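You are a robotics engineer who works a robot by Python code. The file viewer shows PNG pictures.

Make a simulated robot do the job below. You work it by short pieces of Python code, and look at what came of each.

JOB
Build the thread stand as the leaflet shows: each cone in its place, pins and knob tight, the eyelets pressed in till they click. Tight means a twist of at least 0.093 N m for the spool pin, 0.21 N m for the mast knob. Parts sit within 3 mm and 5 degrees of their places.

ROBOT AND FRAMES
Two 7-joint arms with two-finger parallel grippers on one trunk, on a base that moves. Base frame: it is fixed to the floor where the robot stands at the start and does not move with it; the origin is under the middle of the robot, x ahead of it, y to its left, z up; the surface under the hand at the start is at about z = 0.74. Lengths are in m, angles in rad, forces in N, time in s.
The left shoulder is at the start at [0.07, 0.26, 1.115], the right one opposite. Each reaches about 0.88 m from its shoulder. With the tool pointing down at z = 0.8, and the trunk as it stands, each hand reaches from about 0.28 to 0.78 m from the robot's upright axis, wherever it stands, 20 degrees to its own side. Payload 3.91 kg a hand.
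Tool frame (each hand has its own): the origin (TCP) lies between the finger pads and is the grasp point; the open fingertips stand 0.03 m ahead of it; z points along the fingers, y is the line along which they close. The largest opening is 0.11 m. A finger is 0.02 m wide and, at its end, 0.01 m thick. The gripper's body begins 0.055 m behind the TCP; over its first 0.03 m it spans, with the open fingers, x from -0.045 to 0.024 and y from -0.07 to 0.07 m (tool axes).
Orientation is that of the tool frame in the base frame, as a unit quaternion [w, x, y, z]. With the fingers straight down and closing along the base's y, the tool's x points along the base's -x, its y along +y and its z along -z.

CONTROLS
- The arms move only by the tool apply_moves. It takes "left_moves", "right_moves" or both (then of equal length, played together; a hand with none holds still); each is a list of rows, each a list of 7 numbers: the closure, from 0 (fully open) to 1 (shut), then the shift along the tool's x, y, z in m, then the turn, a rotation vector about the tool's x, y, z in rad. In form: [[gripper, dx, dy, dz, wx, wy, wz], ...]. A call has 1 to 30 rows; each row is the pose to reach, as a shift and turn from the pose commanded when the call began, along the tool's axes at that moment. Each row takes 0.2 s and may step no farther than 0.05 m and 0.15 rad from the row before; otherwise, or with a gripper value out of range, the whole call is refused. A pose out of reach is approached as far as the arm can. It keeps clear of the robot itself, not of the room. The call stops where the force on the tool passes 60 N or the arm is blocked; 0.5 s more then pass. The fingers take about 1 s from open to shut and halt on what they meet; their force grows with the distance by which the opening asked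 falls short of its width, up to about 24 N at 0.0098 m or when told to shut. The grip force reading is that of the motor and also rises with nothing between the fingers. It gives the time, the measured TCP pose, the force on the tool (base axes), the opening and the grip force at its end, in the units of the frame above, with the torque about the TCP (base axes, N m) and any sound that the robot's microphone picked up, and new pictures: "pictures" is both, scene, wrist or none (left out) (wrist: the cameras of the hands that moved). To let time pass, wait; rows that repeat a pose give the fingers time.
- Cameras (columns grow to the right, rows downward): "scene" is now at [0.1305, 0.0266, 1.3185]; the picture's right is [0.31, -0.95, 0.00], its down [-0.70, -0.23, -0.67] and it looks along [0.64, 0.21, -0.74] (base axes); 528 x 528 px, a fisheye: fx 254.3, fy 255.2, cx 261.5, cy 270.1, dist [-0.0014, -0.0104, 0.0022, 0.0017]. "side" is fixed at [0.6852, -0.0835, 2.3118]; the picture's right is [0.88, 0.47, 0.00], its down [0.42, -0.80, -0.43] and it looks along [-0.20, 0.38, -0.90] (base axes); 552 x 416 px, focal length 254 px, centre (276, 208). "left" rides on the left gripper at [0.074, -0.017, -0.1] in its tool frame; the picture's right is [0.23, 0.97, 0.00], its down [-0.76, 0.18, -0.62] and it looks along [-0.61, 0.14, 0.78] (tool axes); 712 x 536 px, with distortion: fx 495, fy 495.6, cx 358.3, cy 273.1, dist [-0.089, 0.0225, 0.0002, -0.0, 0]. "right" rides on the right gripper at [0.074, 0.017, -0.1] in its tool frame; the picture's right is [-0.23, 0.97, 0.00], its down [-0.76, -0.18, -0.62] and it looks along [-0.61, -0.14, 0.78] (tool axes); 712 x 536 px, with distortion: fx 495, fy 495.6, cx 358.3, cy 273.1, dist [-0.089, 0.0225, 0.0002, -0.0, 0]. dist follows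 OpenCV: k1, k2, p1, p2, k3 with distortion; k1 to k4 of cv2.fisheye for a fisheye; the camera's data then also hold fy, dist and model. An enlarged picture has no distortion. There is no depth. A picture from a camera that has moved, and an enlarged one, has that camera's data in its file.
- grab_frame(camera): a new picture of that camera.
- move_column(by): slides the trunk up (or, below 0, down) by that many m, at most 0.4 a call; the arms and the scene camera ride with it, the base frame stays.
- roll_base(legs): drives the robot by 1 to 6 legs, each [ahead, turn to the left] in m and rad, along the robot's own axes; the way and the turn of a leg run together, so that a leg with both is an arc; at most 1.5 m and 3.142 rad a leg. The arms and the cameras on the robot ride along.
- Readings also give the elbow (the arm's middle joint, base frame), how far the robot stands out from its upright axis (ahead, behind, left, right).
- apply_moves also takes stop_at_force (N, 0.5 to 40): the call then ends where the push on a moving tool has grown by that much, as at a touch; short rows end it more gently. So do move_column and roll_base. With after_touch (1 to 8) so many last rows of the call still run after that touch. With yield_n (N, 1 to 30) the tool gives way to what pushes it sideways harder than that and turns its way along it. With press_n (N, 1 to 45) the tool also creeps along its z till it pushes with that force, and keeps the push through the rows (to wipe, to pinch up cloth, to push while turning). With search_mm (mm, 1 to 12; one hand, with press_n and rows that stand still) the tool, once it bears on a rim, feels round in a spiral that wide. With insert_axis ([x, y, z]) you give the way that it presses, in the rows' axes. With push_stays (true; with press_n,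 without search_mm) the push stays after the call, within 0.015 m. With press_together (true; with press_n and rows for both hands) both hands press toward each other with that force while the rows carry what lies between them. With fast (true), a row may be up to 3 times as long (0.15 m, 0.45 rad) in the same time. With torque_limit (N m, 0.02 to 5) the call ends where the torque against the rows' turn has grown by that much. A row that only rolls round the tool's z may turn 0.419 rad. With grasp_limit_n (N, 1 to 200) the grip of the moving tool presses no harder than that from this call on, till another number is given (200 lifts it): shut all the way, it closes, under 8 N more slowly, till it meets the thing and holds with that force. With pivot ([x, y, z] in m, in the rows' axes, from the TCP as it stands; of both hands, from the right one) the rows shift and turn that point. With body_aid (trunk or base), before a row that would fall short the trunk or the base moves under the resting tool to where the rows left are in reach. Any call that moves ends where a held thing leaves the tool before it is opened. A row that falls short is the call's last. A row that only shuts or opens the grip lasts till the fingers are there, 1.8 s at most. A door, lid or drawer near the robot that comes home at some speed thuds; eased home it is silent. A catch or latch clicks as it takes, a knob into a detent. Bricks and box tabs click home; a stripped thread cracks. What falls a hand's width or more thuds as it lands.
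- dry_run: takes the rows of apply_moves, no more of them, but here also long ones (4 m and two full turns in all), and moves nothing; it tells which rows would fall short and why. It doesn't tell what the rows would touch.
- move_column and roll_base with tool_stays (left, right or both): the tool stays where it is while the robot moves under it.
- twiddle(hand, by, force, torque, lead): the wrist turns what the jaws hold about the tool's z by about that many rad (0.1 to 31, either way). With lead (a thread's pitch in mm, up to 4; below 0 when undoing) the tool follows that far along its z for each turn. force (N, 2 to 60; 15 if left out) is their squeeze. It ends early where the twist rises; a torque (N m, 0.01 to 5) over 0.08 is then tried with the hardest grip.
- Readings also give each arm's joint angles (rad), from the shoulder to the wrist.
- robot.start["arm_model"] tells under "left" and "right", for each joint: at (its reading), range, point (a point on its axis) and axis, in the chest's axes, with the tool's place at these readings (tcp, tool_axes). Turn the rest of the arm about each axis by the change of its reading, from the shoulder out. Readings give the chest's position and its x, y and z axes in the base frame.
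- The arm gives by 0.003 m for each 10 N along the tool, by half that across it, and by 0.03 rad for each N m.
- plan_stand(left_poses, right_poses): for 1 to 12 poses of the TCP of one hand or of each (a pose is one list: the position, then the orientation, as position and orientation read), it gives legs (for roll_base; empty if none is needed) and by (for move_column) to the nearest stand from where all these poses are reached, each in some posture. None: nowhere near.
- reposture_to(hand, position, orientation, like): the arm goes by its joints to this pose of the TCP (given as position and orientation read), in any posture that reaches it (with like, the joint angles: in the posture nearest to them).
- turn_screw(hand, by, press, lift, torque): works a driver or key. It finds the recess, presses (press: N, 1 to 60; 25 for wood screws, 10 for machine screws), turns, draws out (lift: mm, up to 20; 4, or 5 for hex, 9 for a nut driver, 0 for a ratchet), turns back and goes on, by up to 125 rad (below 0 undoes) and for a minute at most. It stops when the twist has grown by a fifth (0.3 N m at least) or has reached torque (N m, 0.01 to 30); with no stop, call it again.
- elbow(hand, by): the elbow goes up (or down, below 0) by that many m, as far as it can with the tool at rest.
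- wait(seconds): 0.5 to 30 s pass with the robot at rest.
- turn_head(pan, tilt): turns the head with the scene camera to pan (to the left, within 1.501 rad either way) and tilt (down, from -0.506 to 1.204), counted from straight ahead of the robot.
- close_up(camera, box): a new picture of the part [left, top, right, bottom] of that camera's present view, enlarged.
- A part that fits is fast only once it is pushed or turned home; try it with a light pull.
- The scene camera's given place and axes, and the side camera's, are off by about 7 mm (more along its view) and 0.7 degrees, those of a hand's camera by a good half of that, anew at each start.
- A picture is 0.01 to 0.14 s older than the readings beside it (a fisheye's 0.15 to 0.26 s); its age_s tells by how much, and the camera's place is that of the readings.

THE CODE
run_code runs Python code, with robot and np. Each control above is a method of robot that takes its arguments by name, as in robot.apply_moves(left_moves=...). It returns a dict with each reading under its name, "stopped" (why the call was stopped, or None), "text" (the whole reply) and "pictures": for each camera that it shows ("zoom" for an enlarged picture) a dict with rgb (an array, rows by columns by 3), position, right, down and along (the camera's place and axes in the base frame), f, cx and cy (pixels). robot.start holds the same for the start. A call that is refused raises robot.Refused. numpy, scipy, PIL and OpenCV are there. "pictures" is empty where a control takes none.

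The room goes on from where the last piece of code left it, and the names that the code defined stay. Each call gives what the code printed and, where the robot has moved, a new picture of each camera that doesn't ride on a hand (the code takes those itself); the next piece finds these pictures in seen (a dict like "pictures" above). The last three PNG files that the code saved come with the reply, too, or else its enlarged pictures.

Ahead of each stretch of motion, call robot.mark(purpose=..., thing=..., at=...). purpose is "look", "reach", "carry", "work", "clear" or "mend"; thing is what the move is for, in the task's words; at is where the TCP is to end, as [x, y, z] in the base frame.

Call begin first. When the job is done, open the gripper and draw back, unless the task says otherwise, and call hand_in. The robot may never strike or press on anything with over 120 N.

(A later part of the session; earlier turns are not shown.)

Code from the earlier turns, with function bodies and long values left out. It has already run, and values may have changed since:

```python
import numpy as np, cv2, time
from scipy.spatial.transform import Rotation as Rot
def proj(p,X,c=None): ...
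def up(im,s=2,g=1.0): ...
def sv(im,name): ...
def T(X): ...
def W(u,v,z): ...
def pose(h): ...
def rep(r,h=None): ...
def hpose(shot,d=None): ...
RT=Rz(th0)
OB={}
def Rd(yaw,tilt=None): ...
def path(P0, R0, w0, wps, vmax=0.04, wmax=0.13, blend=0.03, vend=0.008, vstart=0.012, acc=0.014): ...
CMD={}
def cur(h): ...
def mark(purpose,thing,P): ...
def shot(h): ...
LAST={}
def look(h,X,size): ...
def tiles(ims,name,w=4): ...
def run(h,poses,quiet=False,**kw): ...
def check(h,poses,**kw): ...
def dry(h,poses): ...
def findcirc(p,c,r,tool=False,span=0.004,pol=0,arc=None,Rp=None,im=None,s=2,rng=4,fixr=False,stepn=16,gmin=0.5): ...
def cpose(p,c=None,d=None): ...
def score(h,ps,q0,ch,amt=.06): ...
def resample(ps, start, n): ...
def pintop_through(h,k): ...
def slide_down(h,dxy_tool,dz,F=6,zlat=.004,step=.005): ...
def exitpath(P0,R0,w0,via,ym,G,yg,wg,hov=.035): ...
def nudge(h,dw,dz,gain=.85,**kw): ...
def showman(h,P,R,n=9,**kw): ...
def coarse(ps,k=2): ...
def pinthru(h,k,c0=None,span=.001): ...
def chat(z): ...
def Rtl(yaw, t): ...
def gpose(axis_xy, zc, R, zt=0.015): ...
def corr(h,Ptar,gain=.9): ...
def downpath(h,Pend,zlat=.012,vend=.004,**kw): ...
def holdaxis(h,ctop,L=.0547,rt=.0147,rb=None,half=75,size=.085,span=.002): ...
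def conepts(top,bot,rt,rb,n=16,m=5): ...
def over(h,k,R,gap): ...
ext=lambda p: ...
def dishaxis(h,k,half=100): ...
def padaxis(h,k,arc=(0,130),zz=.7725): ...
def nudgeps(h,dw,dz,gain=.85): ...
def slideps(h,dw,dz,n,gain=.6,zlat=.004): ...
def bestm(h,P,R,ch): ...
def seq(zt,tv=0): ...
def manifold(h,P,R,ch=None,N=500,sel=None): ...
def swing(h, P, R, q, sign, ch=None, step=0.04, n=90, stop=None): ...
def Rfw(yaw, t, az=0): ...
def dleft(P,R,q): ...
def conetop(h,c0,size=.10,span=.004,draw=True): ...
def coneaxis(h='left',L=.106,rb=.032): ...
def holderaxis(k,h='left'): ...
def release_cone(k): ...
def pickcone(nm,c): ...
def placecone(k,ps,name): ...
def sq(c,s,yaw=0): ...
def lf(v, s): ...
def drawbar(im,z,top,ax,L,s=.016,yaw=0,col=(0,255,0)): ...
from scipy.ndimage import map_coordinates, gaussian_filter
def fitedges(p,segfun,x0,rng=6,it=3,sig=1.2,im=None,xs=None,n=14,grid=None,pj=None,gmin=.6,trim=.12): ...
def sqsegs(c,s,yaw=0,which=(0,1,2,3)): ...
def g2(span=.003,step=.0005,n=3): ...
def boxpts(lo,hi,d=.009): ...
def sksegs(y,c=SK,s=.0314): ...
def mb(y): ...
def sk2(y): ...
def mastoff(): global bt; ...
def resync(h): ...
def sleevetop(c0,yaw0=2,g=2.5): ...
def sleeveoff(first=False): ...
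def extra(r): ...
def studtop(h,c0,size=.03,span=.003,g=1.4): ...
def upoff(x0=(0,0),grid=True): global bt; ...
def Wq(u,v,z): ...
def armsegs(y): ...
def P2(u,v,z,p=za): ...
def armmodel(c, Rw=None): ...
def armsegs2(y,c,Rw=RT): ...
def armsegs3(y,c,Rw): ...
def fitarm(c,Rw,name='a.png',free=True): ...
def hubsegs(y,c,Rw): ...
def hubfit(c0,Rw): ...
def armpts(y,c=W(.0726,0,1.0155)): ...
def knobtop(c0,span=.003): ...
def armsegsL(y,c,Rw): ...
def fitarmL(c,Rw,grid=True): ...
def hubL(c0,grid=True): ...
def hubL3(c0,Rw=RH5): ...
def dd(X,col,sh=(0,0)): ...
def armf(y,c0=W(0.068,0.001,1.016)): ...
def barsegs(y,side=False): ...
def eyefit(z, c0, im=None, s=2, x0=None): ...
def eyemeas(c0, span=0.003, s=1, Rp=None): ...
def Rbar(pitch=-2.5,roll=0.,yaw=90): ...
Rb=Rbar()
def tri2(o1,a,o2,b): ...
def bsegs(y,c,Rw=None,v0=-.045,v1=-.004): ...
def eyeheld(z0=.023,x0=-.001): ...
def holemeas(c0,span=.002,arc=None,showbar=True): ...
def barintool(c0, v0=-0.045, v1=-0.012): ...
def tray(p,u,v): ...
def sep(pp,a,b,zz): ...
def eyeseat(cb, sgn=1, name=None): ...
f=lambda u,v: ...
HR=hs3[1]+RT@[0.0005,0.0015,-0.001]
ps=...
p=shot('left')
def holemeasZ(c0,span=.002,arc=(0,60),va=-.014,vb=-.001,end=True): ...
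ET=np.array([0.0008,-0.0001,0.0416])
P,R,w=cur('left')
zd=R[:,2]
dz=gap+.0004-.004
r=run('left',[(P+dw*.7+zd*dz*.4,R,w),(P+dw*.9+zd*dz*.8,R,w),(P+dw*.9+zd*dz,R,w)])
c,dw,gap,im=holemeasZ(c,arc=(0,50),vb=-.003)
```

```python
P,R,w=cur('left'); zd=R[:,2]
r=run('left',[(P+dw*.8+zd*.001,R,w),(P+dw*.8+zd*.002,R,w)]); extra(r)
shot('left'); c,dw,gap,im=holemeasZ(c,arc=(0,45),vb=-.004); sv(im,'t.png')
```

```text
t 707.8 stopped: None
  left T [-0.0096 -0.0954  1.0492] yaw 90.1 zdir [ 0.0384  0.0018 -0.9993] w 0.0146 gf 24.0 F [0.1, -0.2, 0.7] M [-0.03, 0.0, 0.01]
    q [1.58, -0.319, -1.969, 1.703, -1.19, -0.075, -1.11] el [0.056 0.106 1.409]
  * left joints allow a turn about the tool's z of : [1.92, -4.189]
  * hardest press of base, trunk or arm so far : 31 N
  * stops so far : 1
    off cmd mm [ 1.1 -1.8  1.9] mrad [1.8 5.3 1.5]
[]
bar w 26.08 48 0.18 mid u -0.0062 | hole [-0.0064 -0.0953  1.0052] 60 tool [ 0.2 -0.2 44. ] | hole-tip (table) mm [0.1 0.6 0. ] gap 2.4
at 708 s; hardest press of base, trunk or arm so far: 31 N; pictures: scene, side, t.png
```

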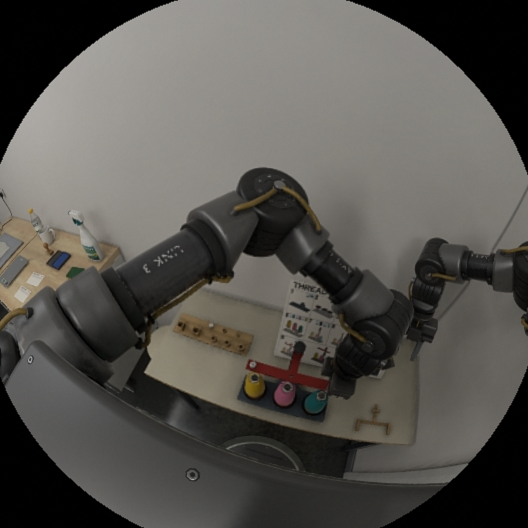

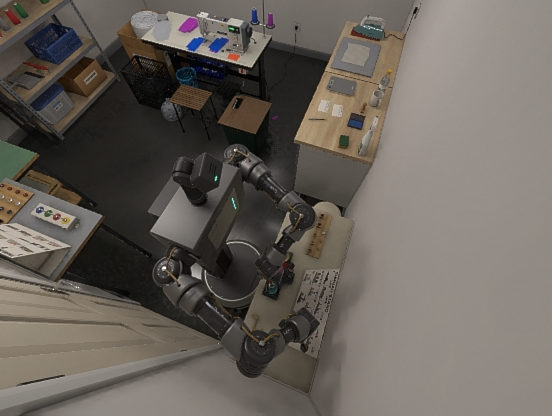

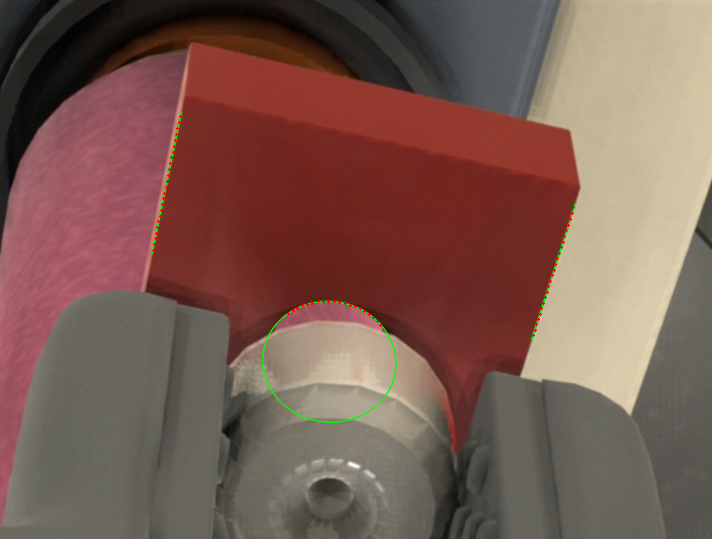

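```python
def barZ(zg,va=-.015,vb=-.0095):
    Ph,Rh=hpose(LAST['left']); c0=Ph+Rh@[ET[0],0,zg]; z=look('left',c0+RT@[0,-.006,0],.036); im=up(z['rgb'],1,1.8); o=cpose(z)[0]
    G=[np.array([d+e,d-e,0]) for d in np.arange(-.002,.0021,.0002) for e in np.arange(-.0006,.00061,.0002)]
    y,n,e=fitedges(z,lambda y:bsegs([y[0],y[1],-.7],c0,v0=va,v1=vb),[.013,-.013,0],rng=6,sig=1.,xs=[1e-3,1e-3,1],n=24,im=im,grid=G,trim=.03)
    wd=y[0]-y[1]; cz=o+(c0+RT@[(y[0]+y[1])/2,0,0]-o)*.026/wd; t=Rh.T@(cz-Ph); print('bar',T(cz),'tool',(t*1e3).round(1),n,round(e,2)); return t[2],im
P,R,w=cur('left'); zd=R[:,2]; Pa=pose('left')[0].copy()
mark('work','eyelet',Pa+zd*.0105)
r=run('left',[(P+dw*.5+zd*k,R,w) for k in(.0025,.005,.0075)],stop_at_force=2.5); extra(r)
shot('left'); zt,im=barZ(.037)
if zt<0.039:
    P,R,w=cur('left'); dirv=zd+RT@[0,-.25,0]
    r=run('left',[(P+dirv*k,R,w) for k in np.arange(.002,.0181,.002)],stop_at_force=12); extra(r)
    shot('left'); zt,im=barZ(.034)
sv(im,'t.png')
```

```text
t 708.8 stopped: None
  left T [-0.0088 -0.0953  1.042 ] yaw 90.1 zdir [ 0.0384  0.0018 -0.9993] w 0.0146 gf 24.0 F [-0.4, 0.9, -0.2] M [-0.02, -0.02, 0.02]
    q [1.564, -0.323, -1.983, 1.689, -1.182, -0.086, -1.122] el [0.055 0.107 1.402]
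  * left joints allow a turn about the tool's z of : [1.92, -4.189]
  * hardest press of base, trunk or arm so far : 31 N
  * stops so far : 1
    off cmd mm [ 1.6 -2.   2.2] mrad [1.8 5.3 1.5]
[]
bar [-0.0061 -0.0967  1.0046] tool [ 0.9 -0.4 36.8] 48 0.05
t 711.0 stopped: stopped in row 9 (left hand): the force on the tool changed by as much as was asked; the commanded pose now lies on the row's line, as far along as the tool got
  left T [-0.01   -0.1014  1.0323] yaw 89.9 zdir [ 0.0365 -0.0052 -0.9993] w 0.0146 gf 23.7 F [-1.3, -2.2, 2.9] M [-0.07, 0.02, 0.01]
    q [1.546, -0.333, -1.995, 1.663, -1.168, -0.098, -1.14] el [0.055 0.099 1.395]
  * left joints allow a turn about the tool's z of : [1.92, -4.189]
  * heard : snap
  * hardest press of base, trunk or arm so far : 31 N
  * stops so far : 1
    off cmd mm [-0.4 -3.6 10.5] mrad [-5.1  7.1 -1.5]
['heard: snap', "stopped in row 9 (left hand): the force on the tool changed by as much as was asked; the commanded pose now lies on the row's line, as far along as the tool got"]
bar [-0.0076 -0.1025  1.0004] tool [ 1.6 -0.7 32.5] 24 0.27
at 711 s; hardest press of base, trunk or arm so far: 31 N; pictures: scene, side, t.png
```

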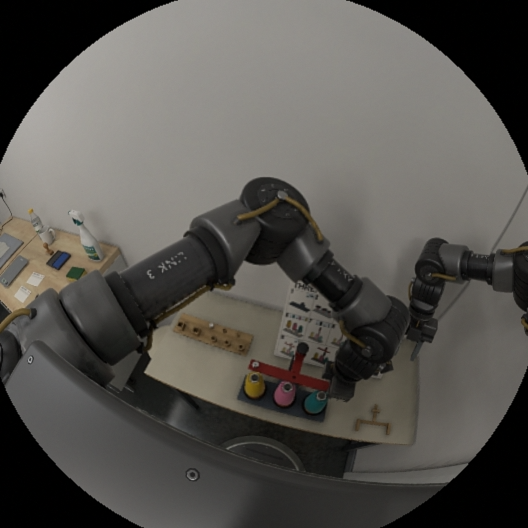

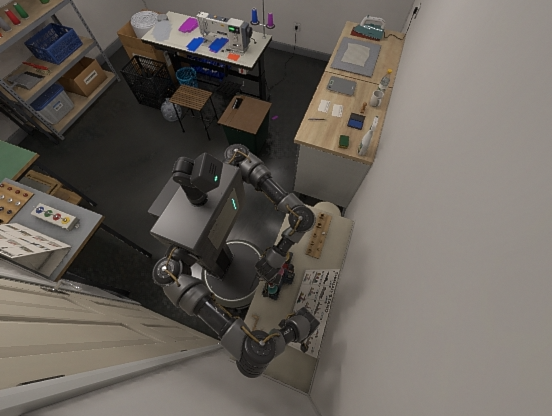

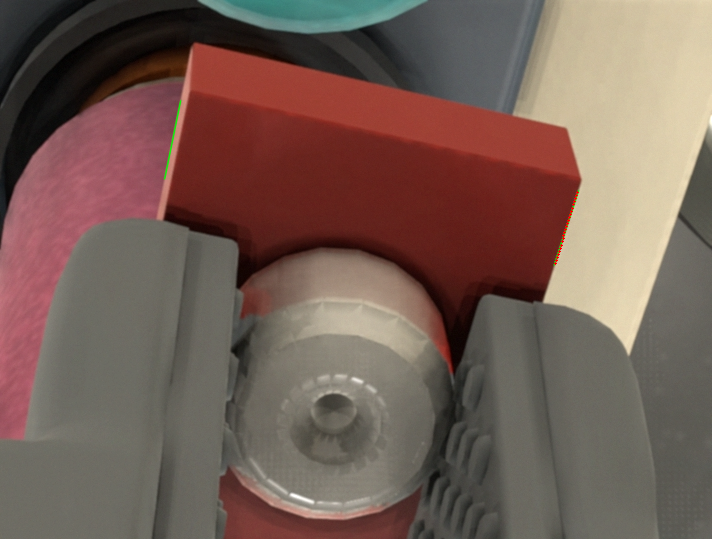

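```python
P,R,w=cur('left'); zd=R[:,2]; print(T(P)); dirv=zd+RT@[-.15,-.5,0]
mark('work','eyelet',pose('left')[0]-dirv*.006)
r=run('left',[(P-dirv*k,R,w) for k in(.002,.0042,.0055)]+[(P-dirv*.0055-zd*.0015,R,w)]*3); extra(r); print(r.get('left_mean force'))
shot('left'); zt,im=barZ(.034); sv(im,'t.png')
```

```text
[-0.01   -0.0956  1.0308]
t 712.3 stopped: None
  left T [-0.0078 -0.0984  1.0381] yaw 89.9 zdir [ 0.035  -0.0065 -0.9994] w 0.0146 gf 24.0 F [-0.3, 0.4, -0.9] M [-0.04, 0.02, 0.0]
    q [1.553, -0.325, -1.988, 1.676, -1.173, -0.093, -1.134] el [0.053 0.105 1.398]
  * left joints allow a turn about the tool's z of : [1.92, -4.189]
  * hardest press of base, trunk or arm so far : 31 N
  * stops so far : 1
    off cmd mm [ 1.7 -5.5  0.3] mrad [-6.5  8.6 -1.5]
[]
[-0.93, -0.81, -0.41]
bar [-0.0055 -0.0995  1.0034] tool [ 0.8 -0.2 34.1] 48 0.07
at 712 s; hardest press of base, trunk or arm so far: 31 N; pictures: scene, side, t.png
```

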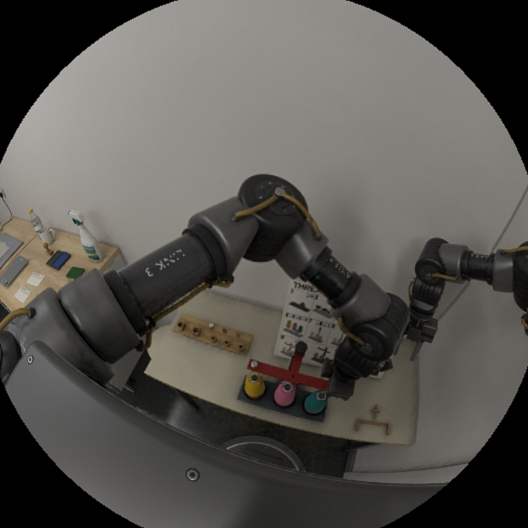

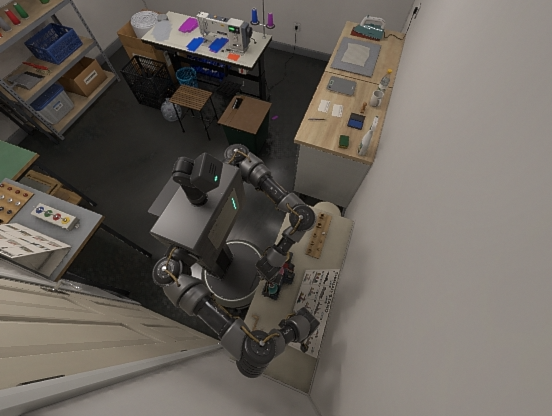

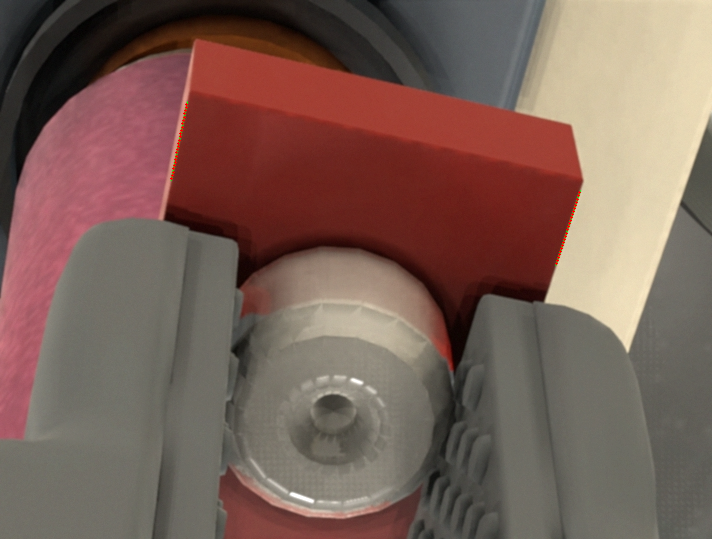

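```python
resync('left'); P,R,w=cur('left'); zd=R[:,2]
r=run('left',[(P-zd*.002,R,w)]*3); extra(r); print(r.get('left_mean force'))
shot('left'); zt,im=barZ(.034); sv(im,'t.png')
```

```text
t 713.0 stopped: None
  left T [-0.0082 -0.0982  1.0391] yaw 89.9 zdir [ 0.0352 -0.0037 -0.9994] w 0.0146 gf 23.4 F [0.3, 0.4, -1.0] M [-0.06, -0.01, 0.02]
    q [1.557, -0.321, -1.984, 1.682, -1.175, -0.093, -1.131] el [0.054 0.106 1.401]
  * left joints allow a turn about the tool's z of : [1.92, -4.189]
  * hardest press of base, trunk or arm so far : 31 N
  * stops so far : 1
    off cmd mm [-0.3  0.2 -1. ] mrad [-3.6  8.4 -1.5]
[]
[-0.18, 0.39, -0.78]
bar [-0.0058 -0.0993  1.0051] tool [ 0.9 -0.3 33.9] 48 0.08
at 713 s; hardest press of base, trunk or arm so far: 31 N; pictures: scene, side, t.png
```

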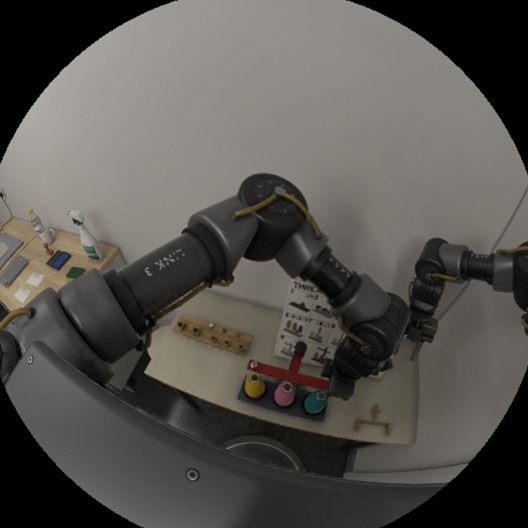

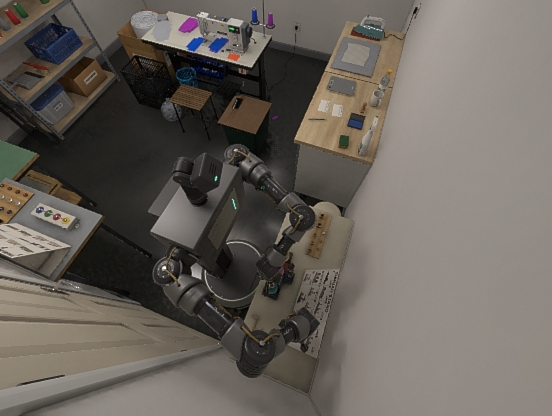

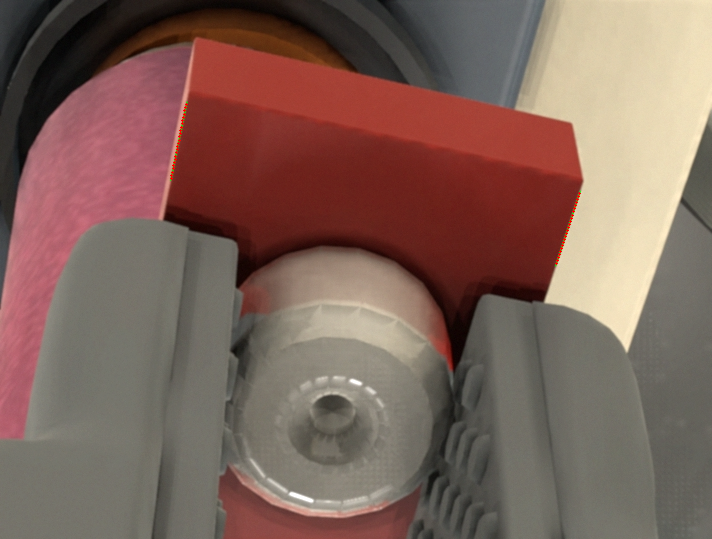

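```python
OB.pop('eye2',None); OB['post2']=('cyl',0.1883,0.2855,0.74,0.758,0.008,0.008); OB['eyeR']=('cyl',-0.006,-0.099,1.0,1.015,0.008,0.008)
P,R,w=cur('left'); zd=R[:,2]; e3=W(0.1883,0.3402,0.768)
P1=P+zd*.002
ps=[(P1,R,0.024),(P1,R,0.028)]+path(P1,R,0.028,[(P1-zd*.032,None,None,.012),(W(0.02,0.05,1.09),None,None,.06),(W(0.12,0.25,0.99),None,None,.08),(e3+[0,0,.10],Rd(90),None,.05),(e3+[0,0,.039],Rd(90),0.028)],vstart=.008,vend=.006)
print(len(ps),dry('left',ps)); check('left',ps[3:])
for a in ps: print(T(a[0]).round(3),end=' ')
```

```text
21 (0, 'every row is in reach')
 check left 18 rows; ik err max 0.0000 q end [ 1.15  0.39 -2.28  0.84 -0.65  0.19 -2.42] | finger-eye3 10mm@17
   margins [1.3  0.12 0.29 0.43 0.25 1.82 0.58] elbow v 0.12 0.43 z 1.25 1.44
[-0.008 -0.098  1.038] [-0.008 -0.098  1.038] [-0.008 -0.098  1.053] [-0.006 -0.084  1.072] [ 0.001 -0.046  1.077] [ 0.009 -0.008  1.082] [0.018 0.03  1.084] [0.03  0.067 1.078] [0.045 0.101 1.065] [0.061 0.133 1.049] [0.078 0.165 1.032] [0.094 0.197 1.016] [0.11  0.227 0.997] [0.126 0.255 0.975] [0.143 0.28  0.949] [0.159 0.302 0.92 ] [0.175 0.322 0.891] [0.184 0.335 0.86 ] [0.188 0.339 0.835] [0.188 0.34  0.817] [0.188 0.34  0.807]
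at 713 s; hardest press of base, trunk or arm so far: 31 N; pictures: scene, side
```

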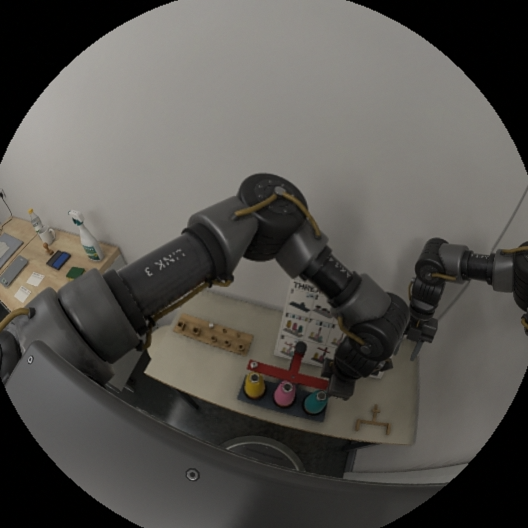

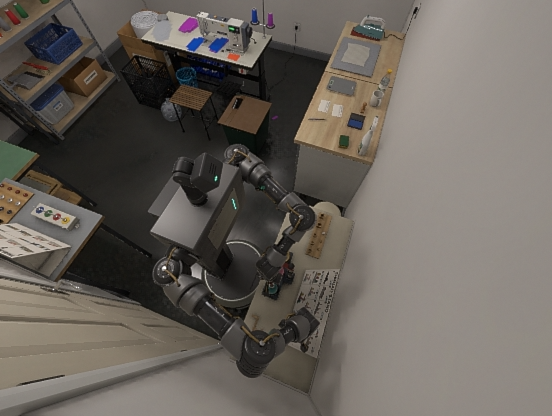

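```python
mark('clear','eyelet',P1)
r=run('left',ps[:2],quiet=True); extra(r)
mark('reach','eyelet',e3+[0,0,.023])
r=run('left',ps[2:]); extra(r)
shot('left'); ct,c2,im=eyemeas(e3-[0,0,.0025])
shot('scene'); zs4=look('scene',W(0.02,0,1.0),0.27)
tiles([im,up(zs4['rgb'],1,1.7)],'t.png',2)
c,r_,n,_=findcirc(zs4,W(-.006,0,1.005),.0043,span=.004,rng=3); print('hole scene',T(c),r_,n); HMs=c
```

```text
[]
t 717.9 stopped: None
  left T [0.1881 0.3429 0.803 ] yaw 89.8 zdir [-0.009  -0.0079 -0.9999] w 0.0277 gf 0.0 F [0.2, 0.7, -0.4] M [-0.01, -0.05, 0.0]
    q [1.11, 0.377, -2.225, 0.775, -0.675, 0.206, -2.487] el [0.026 0.371 1.242]
  * left joints allow a turn about the tool's z of : [0.698, -6.283]
  * hardest press of base, trunk or arm so far : 31 N
  * stops so far : 1
    off cmd mm [-0.2  2.7 -4. ] mrad [-7.9  9.  -2.9]
[]
eye [0.1889 0.3405 0.7655] r 7.94 60 tool [ 1.6 -0.9 37.6] | by size [0.1889 0.3406 0.7653] tool [ 1.5 -0.9 37.8]
hole scene [-0.0061  0.0015  1.005 ] 0.0043133044137154295 120
at 718 s; hardest press of base, trunk or arm so far: 31 N; pictures: scene, side, t.png
```

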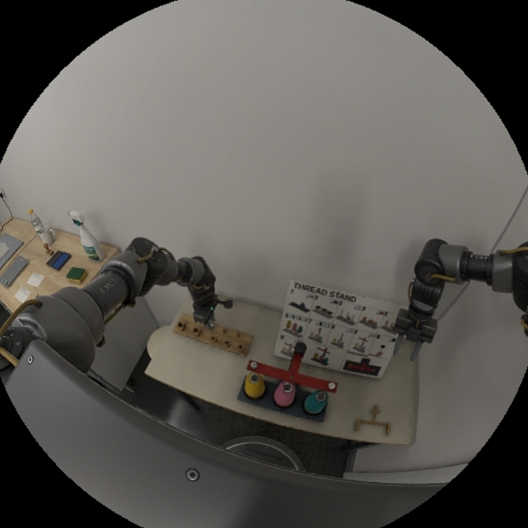

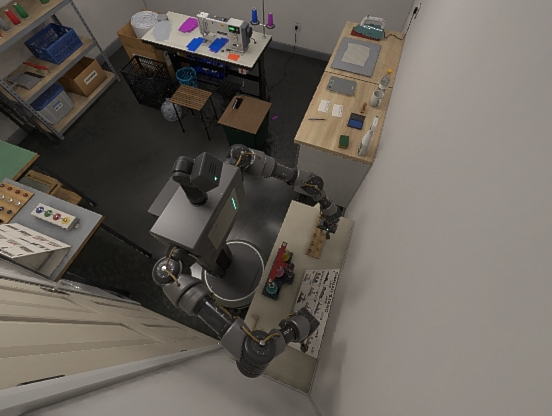

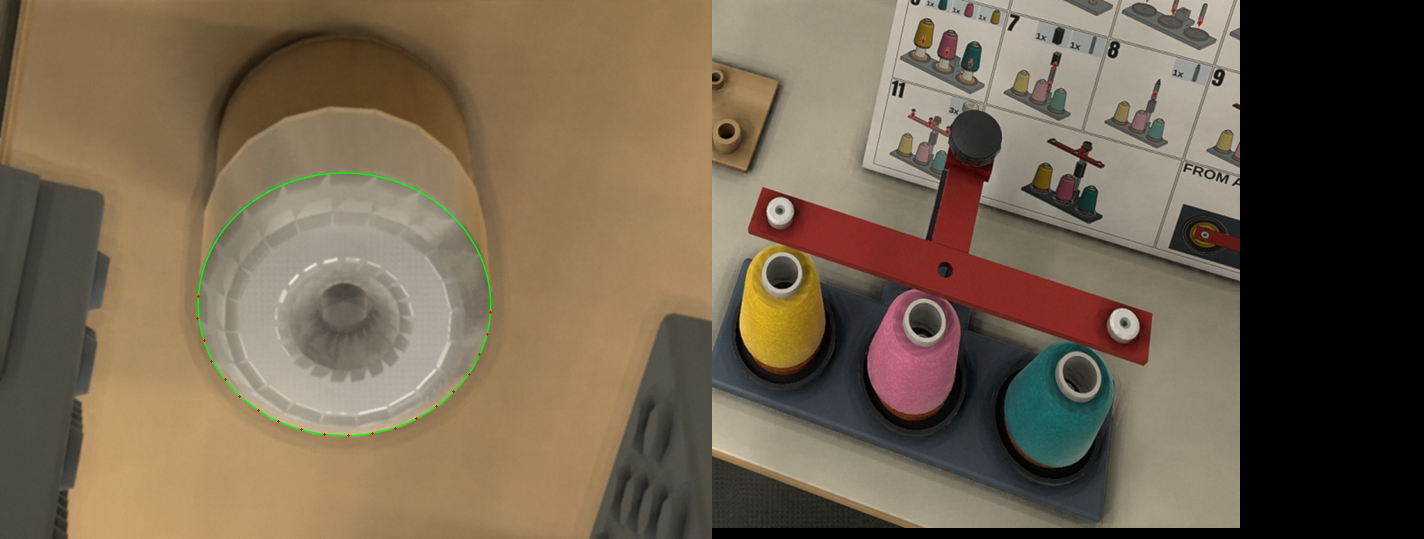

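```python
resync('left'); P,R,w=cur('left'); Rm=pose('left')[1]; d=Rm@[0.0012,-0.0008,0]; zd=Rm[:,2]
r=run('left',[(P+d*.7+zd*.005,R,0.027),(P+d+zd*.0095,R,0.025),(P+d+zd*.012,R,0.023)]); extra(r)
shot('left'); ct,c2,im=eyemeas(e3-[0,0,.0025]); sv(im,'t.png')
```

```text
t 718.9 stopped: None
  left T [0.1874 0.3397 0.7919] yaw 89.8 zdir [-0.009  -0.0079 -0.9999] w 0.0227 gf 0.1 F [0.4, 0.1, 0.3] M [0.03, -0.02, 0.02]
    q [1.08, 0.342, -2.236, 0.698, -0.661, 0.239, -2.494] el [0.025 0.36  1.23 ]
  * left joints allow a turn about the tool's z of : [0.698, -6.283]
  * hardest press of base, trunk or arm so far : 31 N
  * stops so far : 1
    off cmd mm [-1.4 -1.8  0.9] mrad [-7.9  9.  -2.9]
[]
eye [0.1882 0.3402 0.7655] r 7.89 57 tool [ 0.   0.1 26.1] | by size [0.1881 0.3408 0.7644] tool [-0.6  0.2 27.2]
at 719 s; hardest press of base, trunk or arm so far: 31 N; pictures: scene, side, t.png
```

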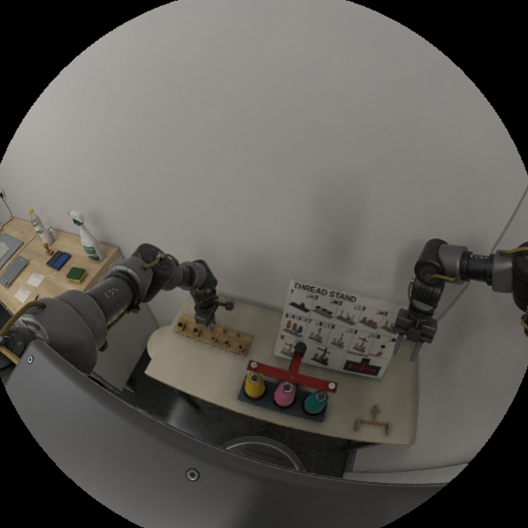

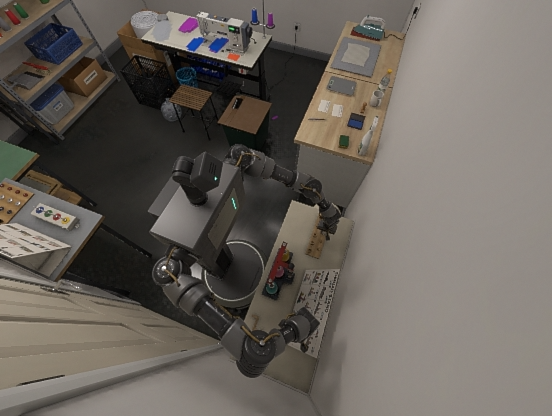

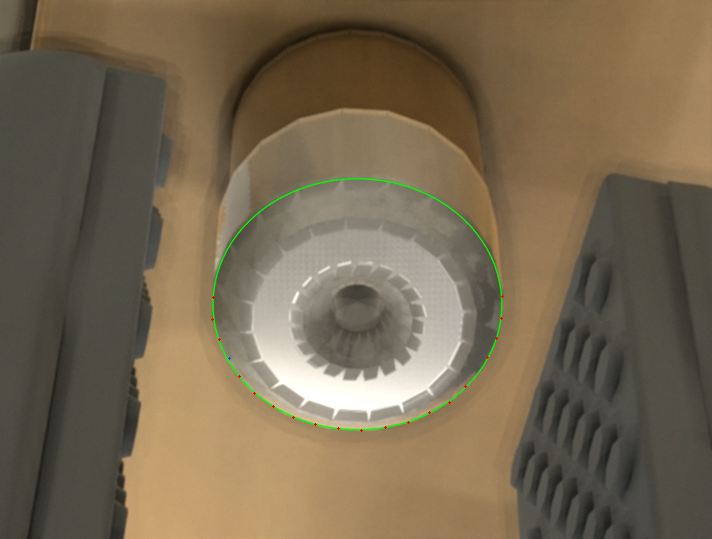

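```python
P,R,w=cur('left'); zd=R[:,2]
r=run('left',[(P+zd*.0011,R,0.02),(P+zd*.0011,R,0.003)],quiet=True); rep(r,'left')
shot('left'); res,im=eyeheld(z0=.026,x0=-.0002); sv(im,'t.png')
CMD['left']=pose('left'); HM=HMs+RT@[0.0002,0.0008,-0.001]
P,R,w=cur('left'); Ph_=HM-Rb@[0,0,0.042+0.013]
ps=path(P,R,w,[(P+[0,0,.022],None,None,.008),(W(0.125,0.25,0.98),None,None,.08),(W(0.015,0.075,1.098),Rb,None,.05),(Ph_+RT@[0.0,0.012,0.02],Rb,None,.015),(Ph_,Rb,None)],vstart=.006,vend=.005)
print(len(ps),dry('left',ps)); check('left',ps,skip=('eye3',))
for a in ps: print(T(a[0]).round(3),end=' ')
```

```text
t 719.6 stopped: None
  left T [0.1883 0.3398 0.7916] yaw 89.8 zdir [-0.009  -0.0079 -0.9999] w 0.015 gf 23.7 F [0.8, -0.7, 0.3] M [-0.01, -0.01, 0.02]
    q [1.075, 0.339, -2.238, 0.688, -0.66, 0.244, -2.496] el [0.02  0.351 1.228]
  * left joints allow a turn about the tool's z of : [0.698, -6.283]
  * hardest press of base, trunk or arm so far : 31 N
  * stops so far : 1
under [-1.25 -0.12 34.  ] 31 0.5
cyl [-0.14  0.05 26.  ] 26 1.12
cylN [-0.59  0.65 26.  ] 21 1.68
flat [-0.46 -0.12 24.  ] 28 0.66
17 (0, 'every row is in reach')
 check left 17 rows; ik err max 0.0000 q end [ 1.55 -0.07 -1.93  2.02 -1.28 -0.21 -1.06] | 
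   margins [1.34 0.34 0.34 0.35 0.18 1.78 0.52] elbow v 0.2 0.43 z 1.24 1.43
[0.188 0.34  0.804] [0.183 0.333 0.827] [0.171 0.316 0.858] [0.159 0.299 0.89 ] [0.147 0.281 0.922] [0.133 0.261 0.952] [0.118 0.239 0.98 ] [0.102 0.213 1.003] [0.084 0.185 1.024] [0.067 0.157 1.043] [0.049 0.129 1.062] [0.031 0.1   1.08 ] [0.014 0.068 1.091] [0.001 0.039 1.087] [-0.006  0.018  1.078] [-0.008  0.007  1.066] [-0.008  0.002  1.059]
at 720 s; hardest press of base, trunk or arm so far: 31 N; pictures: scene, side, t.png
```

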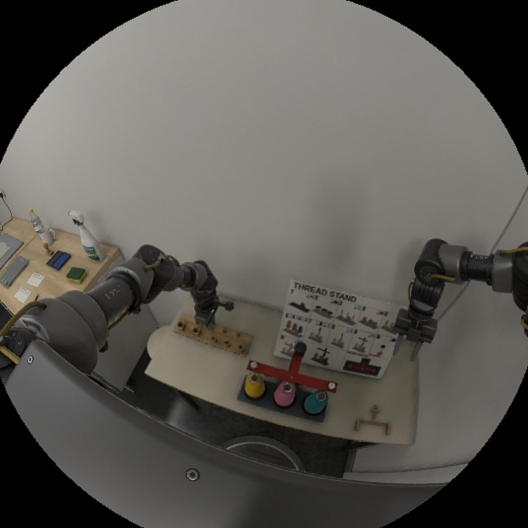

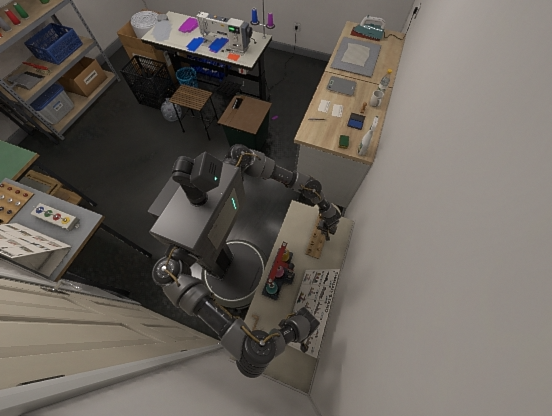

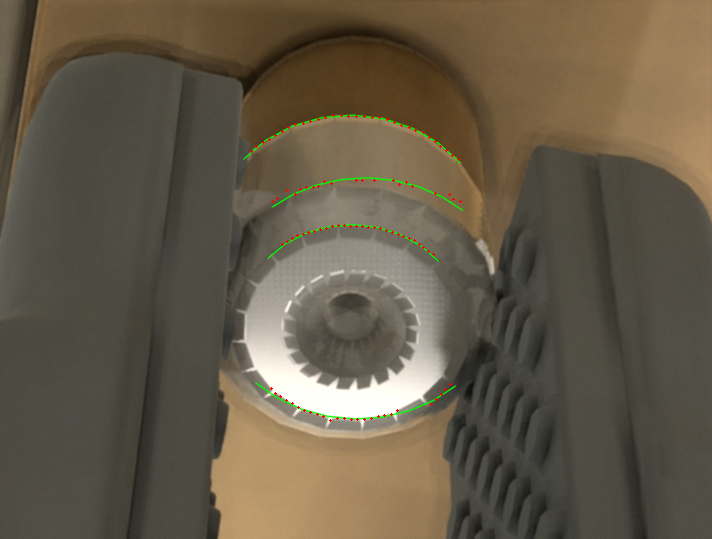

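```python
mark('carry','eyelet',HM-Rb@[0,0,0.034])
r=run('left',ps); extra(r)
p=shot('left'); res,im=eyeheld(z0=.0255,x0=-.001)
ET=np.array([res['under'][0]+.0001,res['under'][1],0.0415])
c,dw,gap,im2=holemeasZ(HM,span=.003,va=-.018,vb=-.012) 
tiles([im,im2],'t.png',2)
```

```text
t 723.5 stopped: None
  left T [-0.0095 -0.0008  1.0573] yaw 90.2 zdir [ 0.0469  0.0013 -0.9989] w 0.015 gf 23.8 F [-0.4, 0.8, -0.4] M [0.02, 0.0, -0.01]
    q [1.602, -0.094, -1.979, 2.016, -1.21, -0.183, -1.042] el [0.081 0.186 1.414]
  * left joints allow a turn about the tool's z of : [1.92, -4.014]
  * hardest press of base, trunk or arm so far : 31 N
  * stops so far : 1
    off cmd mm [-1.2 -3.1 -1.6] mrad [ 1.2 -3.2  2.9]
[]
under [-0.88 -0.18 33.5 ] 32 0.57
cyl [-1.12 -0.11 25.5 ] 32 0.32
cylN [-0.88 -0.15 25.5 ] 31 0.83
flat [-1.16 -0.48 23.5 ] 23 1.99
bar w 26.23 48 0.29 mid u -0.0062 | hole [-0.0064  0.0022  1.0054] 55 tool [-2.4 -0.2 51.6] | hole-tip (table) mm [0.  1.6 0. ] gap 10.1
at 723 s; hardest press of base, trunk or arm so far: 31 N; pictures: scene, side, t.png
```

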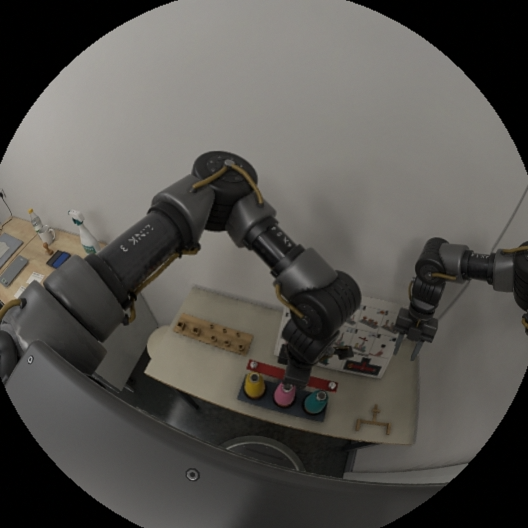

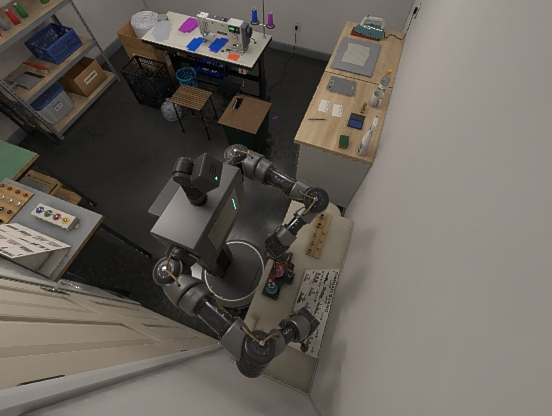

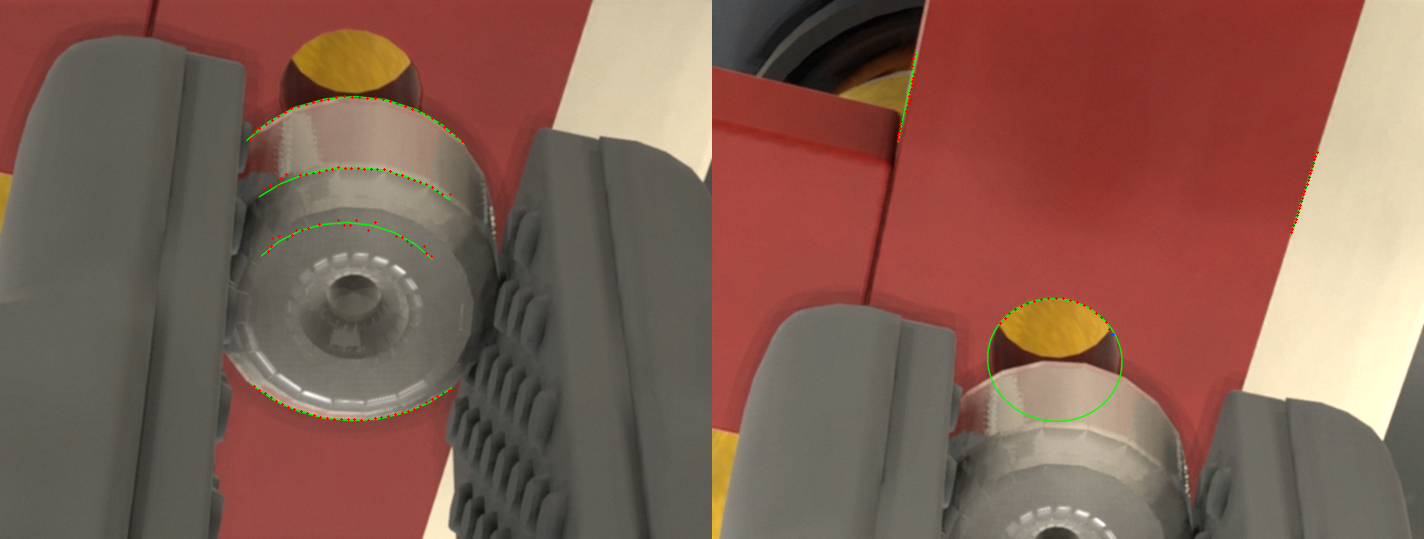

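```python
def barZ2(c0,va=-.021,vb=-.015):
    # width of the top face from profiles across both edges, first edge going outward from the red face
    Ph,Rh=hpose(LAST['left']); z=look('left',c0+RT@[0,-.008,0],.036); o=cpose(z)[0]; G=gaussian_filter(z['rgb'].astype(float),(.7,.7,0))[...,1]
    Rr=RT@Rot.from_rotvec(np.radians([0,-2.5,-.7])).as_matrix(); E=[]
    for s_ in(1,-1):
        us=s_*np.arange(.0105,.0155,.00002); vs=np.linspace(va,vb,25)
        X=c0+np.stack(np.broadcast_arrays(us[None,:],vs[:,None],0*us[None,:]),-1)@Rr.T; uv=proj(z,X.reshape(-1,3))-.5
        pr=map_coordinates(G,[uv[:,1],uv[:,0]],order=1).reshape(len(vs),-1).mean(0); g_=np.gradient(pr)
        i=np.argmax(g_>.45*g_.max()); j=i+np.argmax(g_[i:i+8]); E.append(us[j])
    wd=E[0]-E[1]; cz=o+(c0+RT@[(E[0]+E[1])/2,0,0]-o)*.026/wd; print('w %.2f'%(wd*1e3),T(cz),'tool',(Rh.T@(cz-Ph)*1e3).round(1)); return cz,z
def holeM(c0,arc=(0,55)):
    Ph,Rh=hpose(LAST['left']); cz,z=barZ2(c0); im=up(z['rgb'],1,1.6)
    c,r_,n2,_=findcirc(z,cz,.00452,span=.002,im=im,s=1,rng=5,arc=arc,fixr=True,gmin=.25); t=Rh.T@(c-Ph)
    print('hole',T(c),n2,'tool',(t*1e3).round(1),'| hole-tip (table) mm',(RT.T@(Rh@np.r_[(t-ET)[:2],0])*1e3).round(1),'gap %.1f'%((t[2]-ET[2])*1e3))
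    return c,Rh@np.r_[(t-ET)[:2],0],t[2]-ET[2],im
c,dw,gap,im=holeM(c)
P,R,w=cur('left'); zd=R[:,2]; dz=gap-.0035
r=run('left',[(P+dw*.55+zd*dz*.5,R,w),(P+dw*.7+zd*dz,R,w)]); extra(r)
shot('left'); c,dw,gap,im2=holeM(c,arc=(0,45)); tiles([im,im2],'t.png',2)
```

```text
w 25.84 [-0.0063  0.0027  1.0044] tool [-2.9 -0.3 52.6]
hole [-0.0064  0.0027  1.0044] 59 tool [-2.8 -0.1 52.6] | hole-tip (table) mm [-0.1  2.1  0. ] gap 11.1
t 724.3 stopped: None
  left T [-0.0086  0.0012  1.0486] yaw 90.2 zdir [ 0.0484  0.0027 -0.9988] w 0.015 gf 23.5 F [0.5, -0.1, 0.0] M [0.03, 0.01, 0.01]
    q [1.587, -0.091, -1.991, 2.005, -1.203, -0.199, -1.056] el [0.083 0.187 1.409]
  * left joints allow a turn about the tool's z of : [1.92, -4.014]
  * hardest press of base, trunk or arm so far : 31 N
  * stops so far : 1
    off cmd mm [-0.5 -2.5 -2.8] mrad [ 2.5 -4.7  3. ]
[]
w 25.76 [-0.006   0.0034  1.003 ] tool [-1.9  0.2 45.9]
hole [-0.0062  0.002   1.003 ] 60 tool [-0.5  0.4 45.9] | hole-tip (table) mm [-0.6 -0.3 -0. ] gap 4.4
at 724 s; hardest press of base, trunk or arm so far: 31 N; pictures: scene, side, t.png
```

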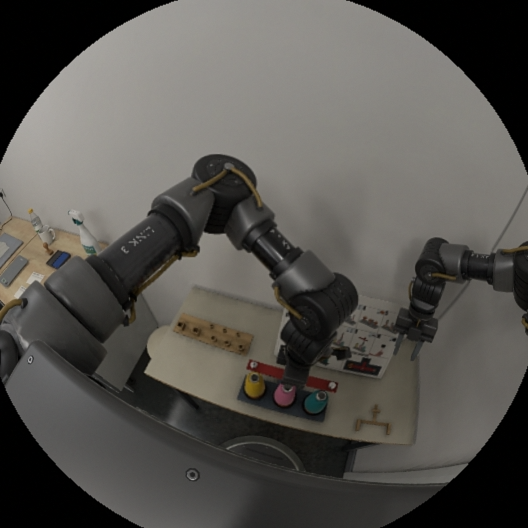

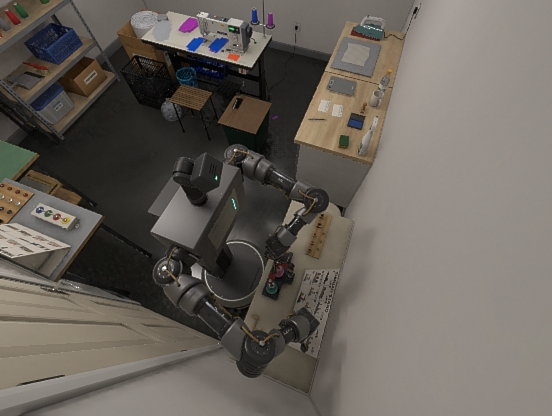

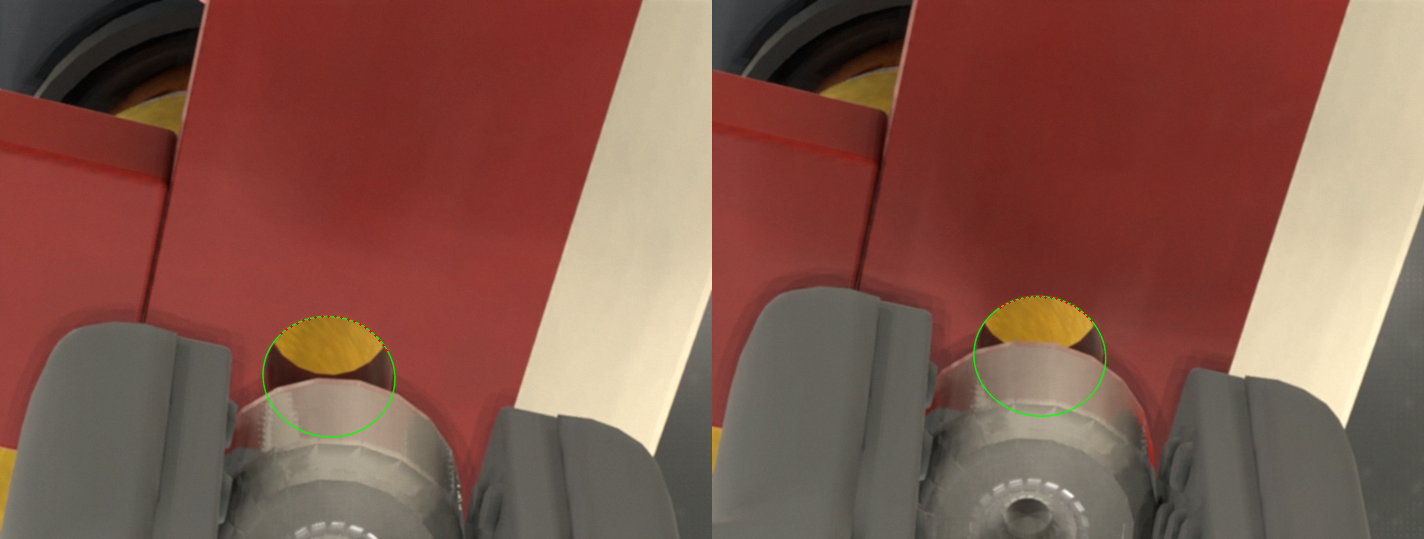

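```python
P,R,w=cur('left'); zd=R[:,2]; Pa=pose('left')[0].copy()
mark('work','eyelet',Pa+zd*.0125)
r=run('left',[(P+dw*.7+zd*k,R,w) for k in(.002,.0045,.007,.009)],stop_at_force=2.5); extra(r)
shot('left'); Ph,Rh=hpose(LAST['left']); cz,z=barZ2(Ph+Rh@[ET[0],0,.037]); zt=(Rh.T@(cz-Ph))[2]
if zt<0.0392:
    P,R,w=cur('left'); dirv=zd+RT@[-.12,0,0]
    r=run('left',[(P+dirv*k,R,w) for k in np.arange(.002,.0161,.002)],stop_at_force=12); extra(r)
    shot('left'); Ph,Rh=hpose(LAST['left']); cz,z=barZ2(Ph+Rh@[ET[0],0,.034])
sv(up(z['rgb'],1,1.6),'t.png')
```

```text
t 725.4 stopped: None
  left T [-0.0094  0.0009  1.0396] yaw 90.2 zdir [ 0.0484  0.0027 -0.9988] w 0.015 gf 24.1 F [0.0, 0.8, -0.3] M [0.02, 0.0, 0.01]
    q [1.567, -0.094, -2.005, 1.988, -1.197, -0.215, -1.068] el [0.081 0.187 1.399]
  * left joints allow a turn about the tool's z of : [1.92, -4.014]
  * hardest press of base, trunk or arm so far : 31 N
  * stops so far : 1
    off cmd mm [-1.4 -2.6 -2.7] mrad [ 2.5 -4.7  3. ]
[]
w 26.06 [-0.0064  0.0019  1.0038] tool [-0.6 -0.4 36.7]
t 727.2 stopped: stopped in row 7 (left hand): the force on the tool changed by as much as was asked; the commanded pose now lies on the row's line, as far along as the tool got
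  left T [-0.0103  0.0001  1.037 ] yaw 90.1 zdir [ 0.0466 -0.0015 -0.9989] w 0.015 gf 24.1 F [-1.0, 0.5, 3.3] M [-0.02, 0.07, -0.01]
    q [1.555, -0.096, -2.011, 1.983, -1.194, -0.227, -1.073] el [0.083 0.187 1.398]
  * left joints allow a turn about the tool's z of : [1.92, -4.014]
  * heard : snap
  * hardest press of base, trunk or arm so far : 31 N
  * stops so far : 1
    off cmd mm [-1.1 -3.4 10.6] mrad [-1.6 -3.   1.4]
['heard: snap', "stopped in row 7 (left hand): the force on the tool changed by as much as was asked; the commanded pose now lies on the row's line, as far along as the tool got"]
w 26.04 [-0.0078  0.0003  1.0029] tool [-0.7 -0.4 33.8]
at 727 s; hardest press of base, trunk or arm so far: 31 N; pictures: scene, side, t.png
```

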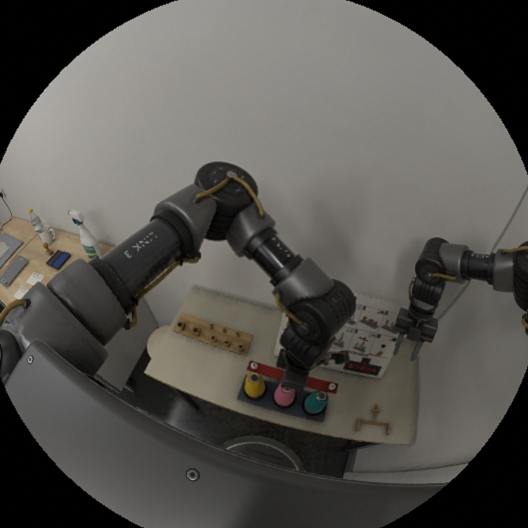

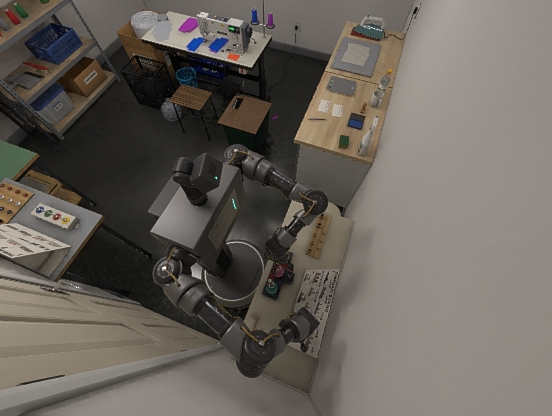

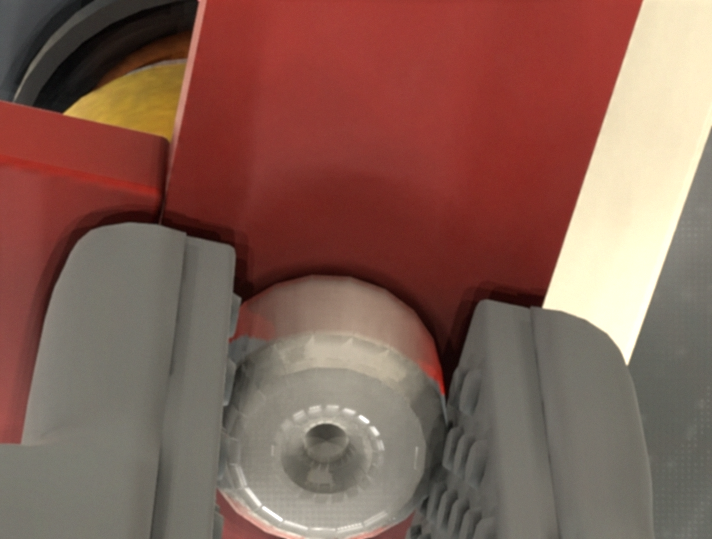

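```python
resync('left'); P,R,w=cur('left'); zd=R[:,2]; dirv=zd+RT@[-.6,-.2,0]
mark('work','eyelet',pose('left')[0]-dirv*.003)
r=run('left',[(P-dirv*k,R,w) for k in(.002,.0035)]+[(P-dirv*.0048,R,w)]*3); extra(r); print(r.get('left_mean force'))
shot('left'); Ph,Rh=hpose(LAST['left']); cz,z=barZ2(Ph+Rh@[ET[0],0,.034]); sv(up(z['rgb'],1,1.6),'t.png')
```

```text
t 728.2 stopped: None
  left T [-0.0068  0.0027  1.0382] yaw 90.1 zdir [ 0.044   0.0015 -0.999 ] w 0.015 gf 24.3 F [-0.1, -0.1, -1.7] M [-0.03, 0.15, 0.0]
    q [1.562, -0.086, -2.007, 1.983, -1.192, -0.218, -1.084] el [0.08  0.191 1.396]
  * left joints allow a turn about the tool's z of : [1.92, -4.014]
  * hardest press of base, trunk or arm so far : 31 N
  * stops so far : 1
    off cmd mm [ 0.9  1.6 -3.6] mrad [ 1.4 -0.4  1.4]
[]
[-0.23, -0.22, -0.91]
w 26.16 [-0.0043  0.0024  1.0049] tool [-0.3 -0.3 33.2]
at 728 s; hardest press of base, trunk or arm so far: 31 N; pictures: scene, side, t.png
```

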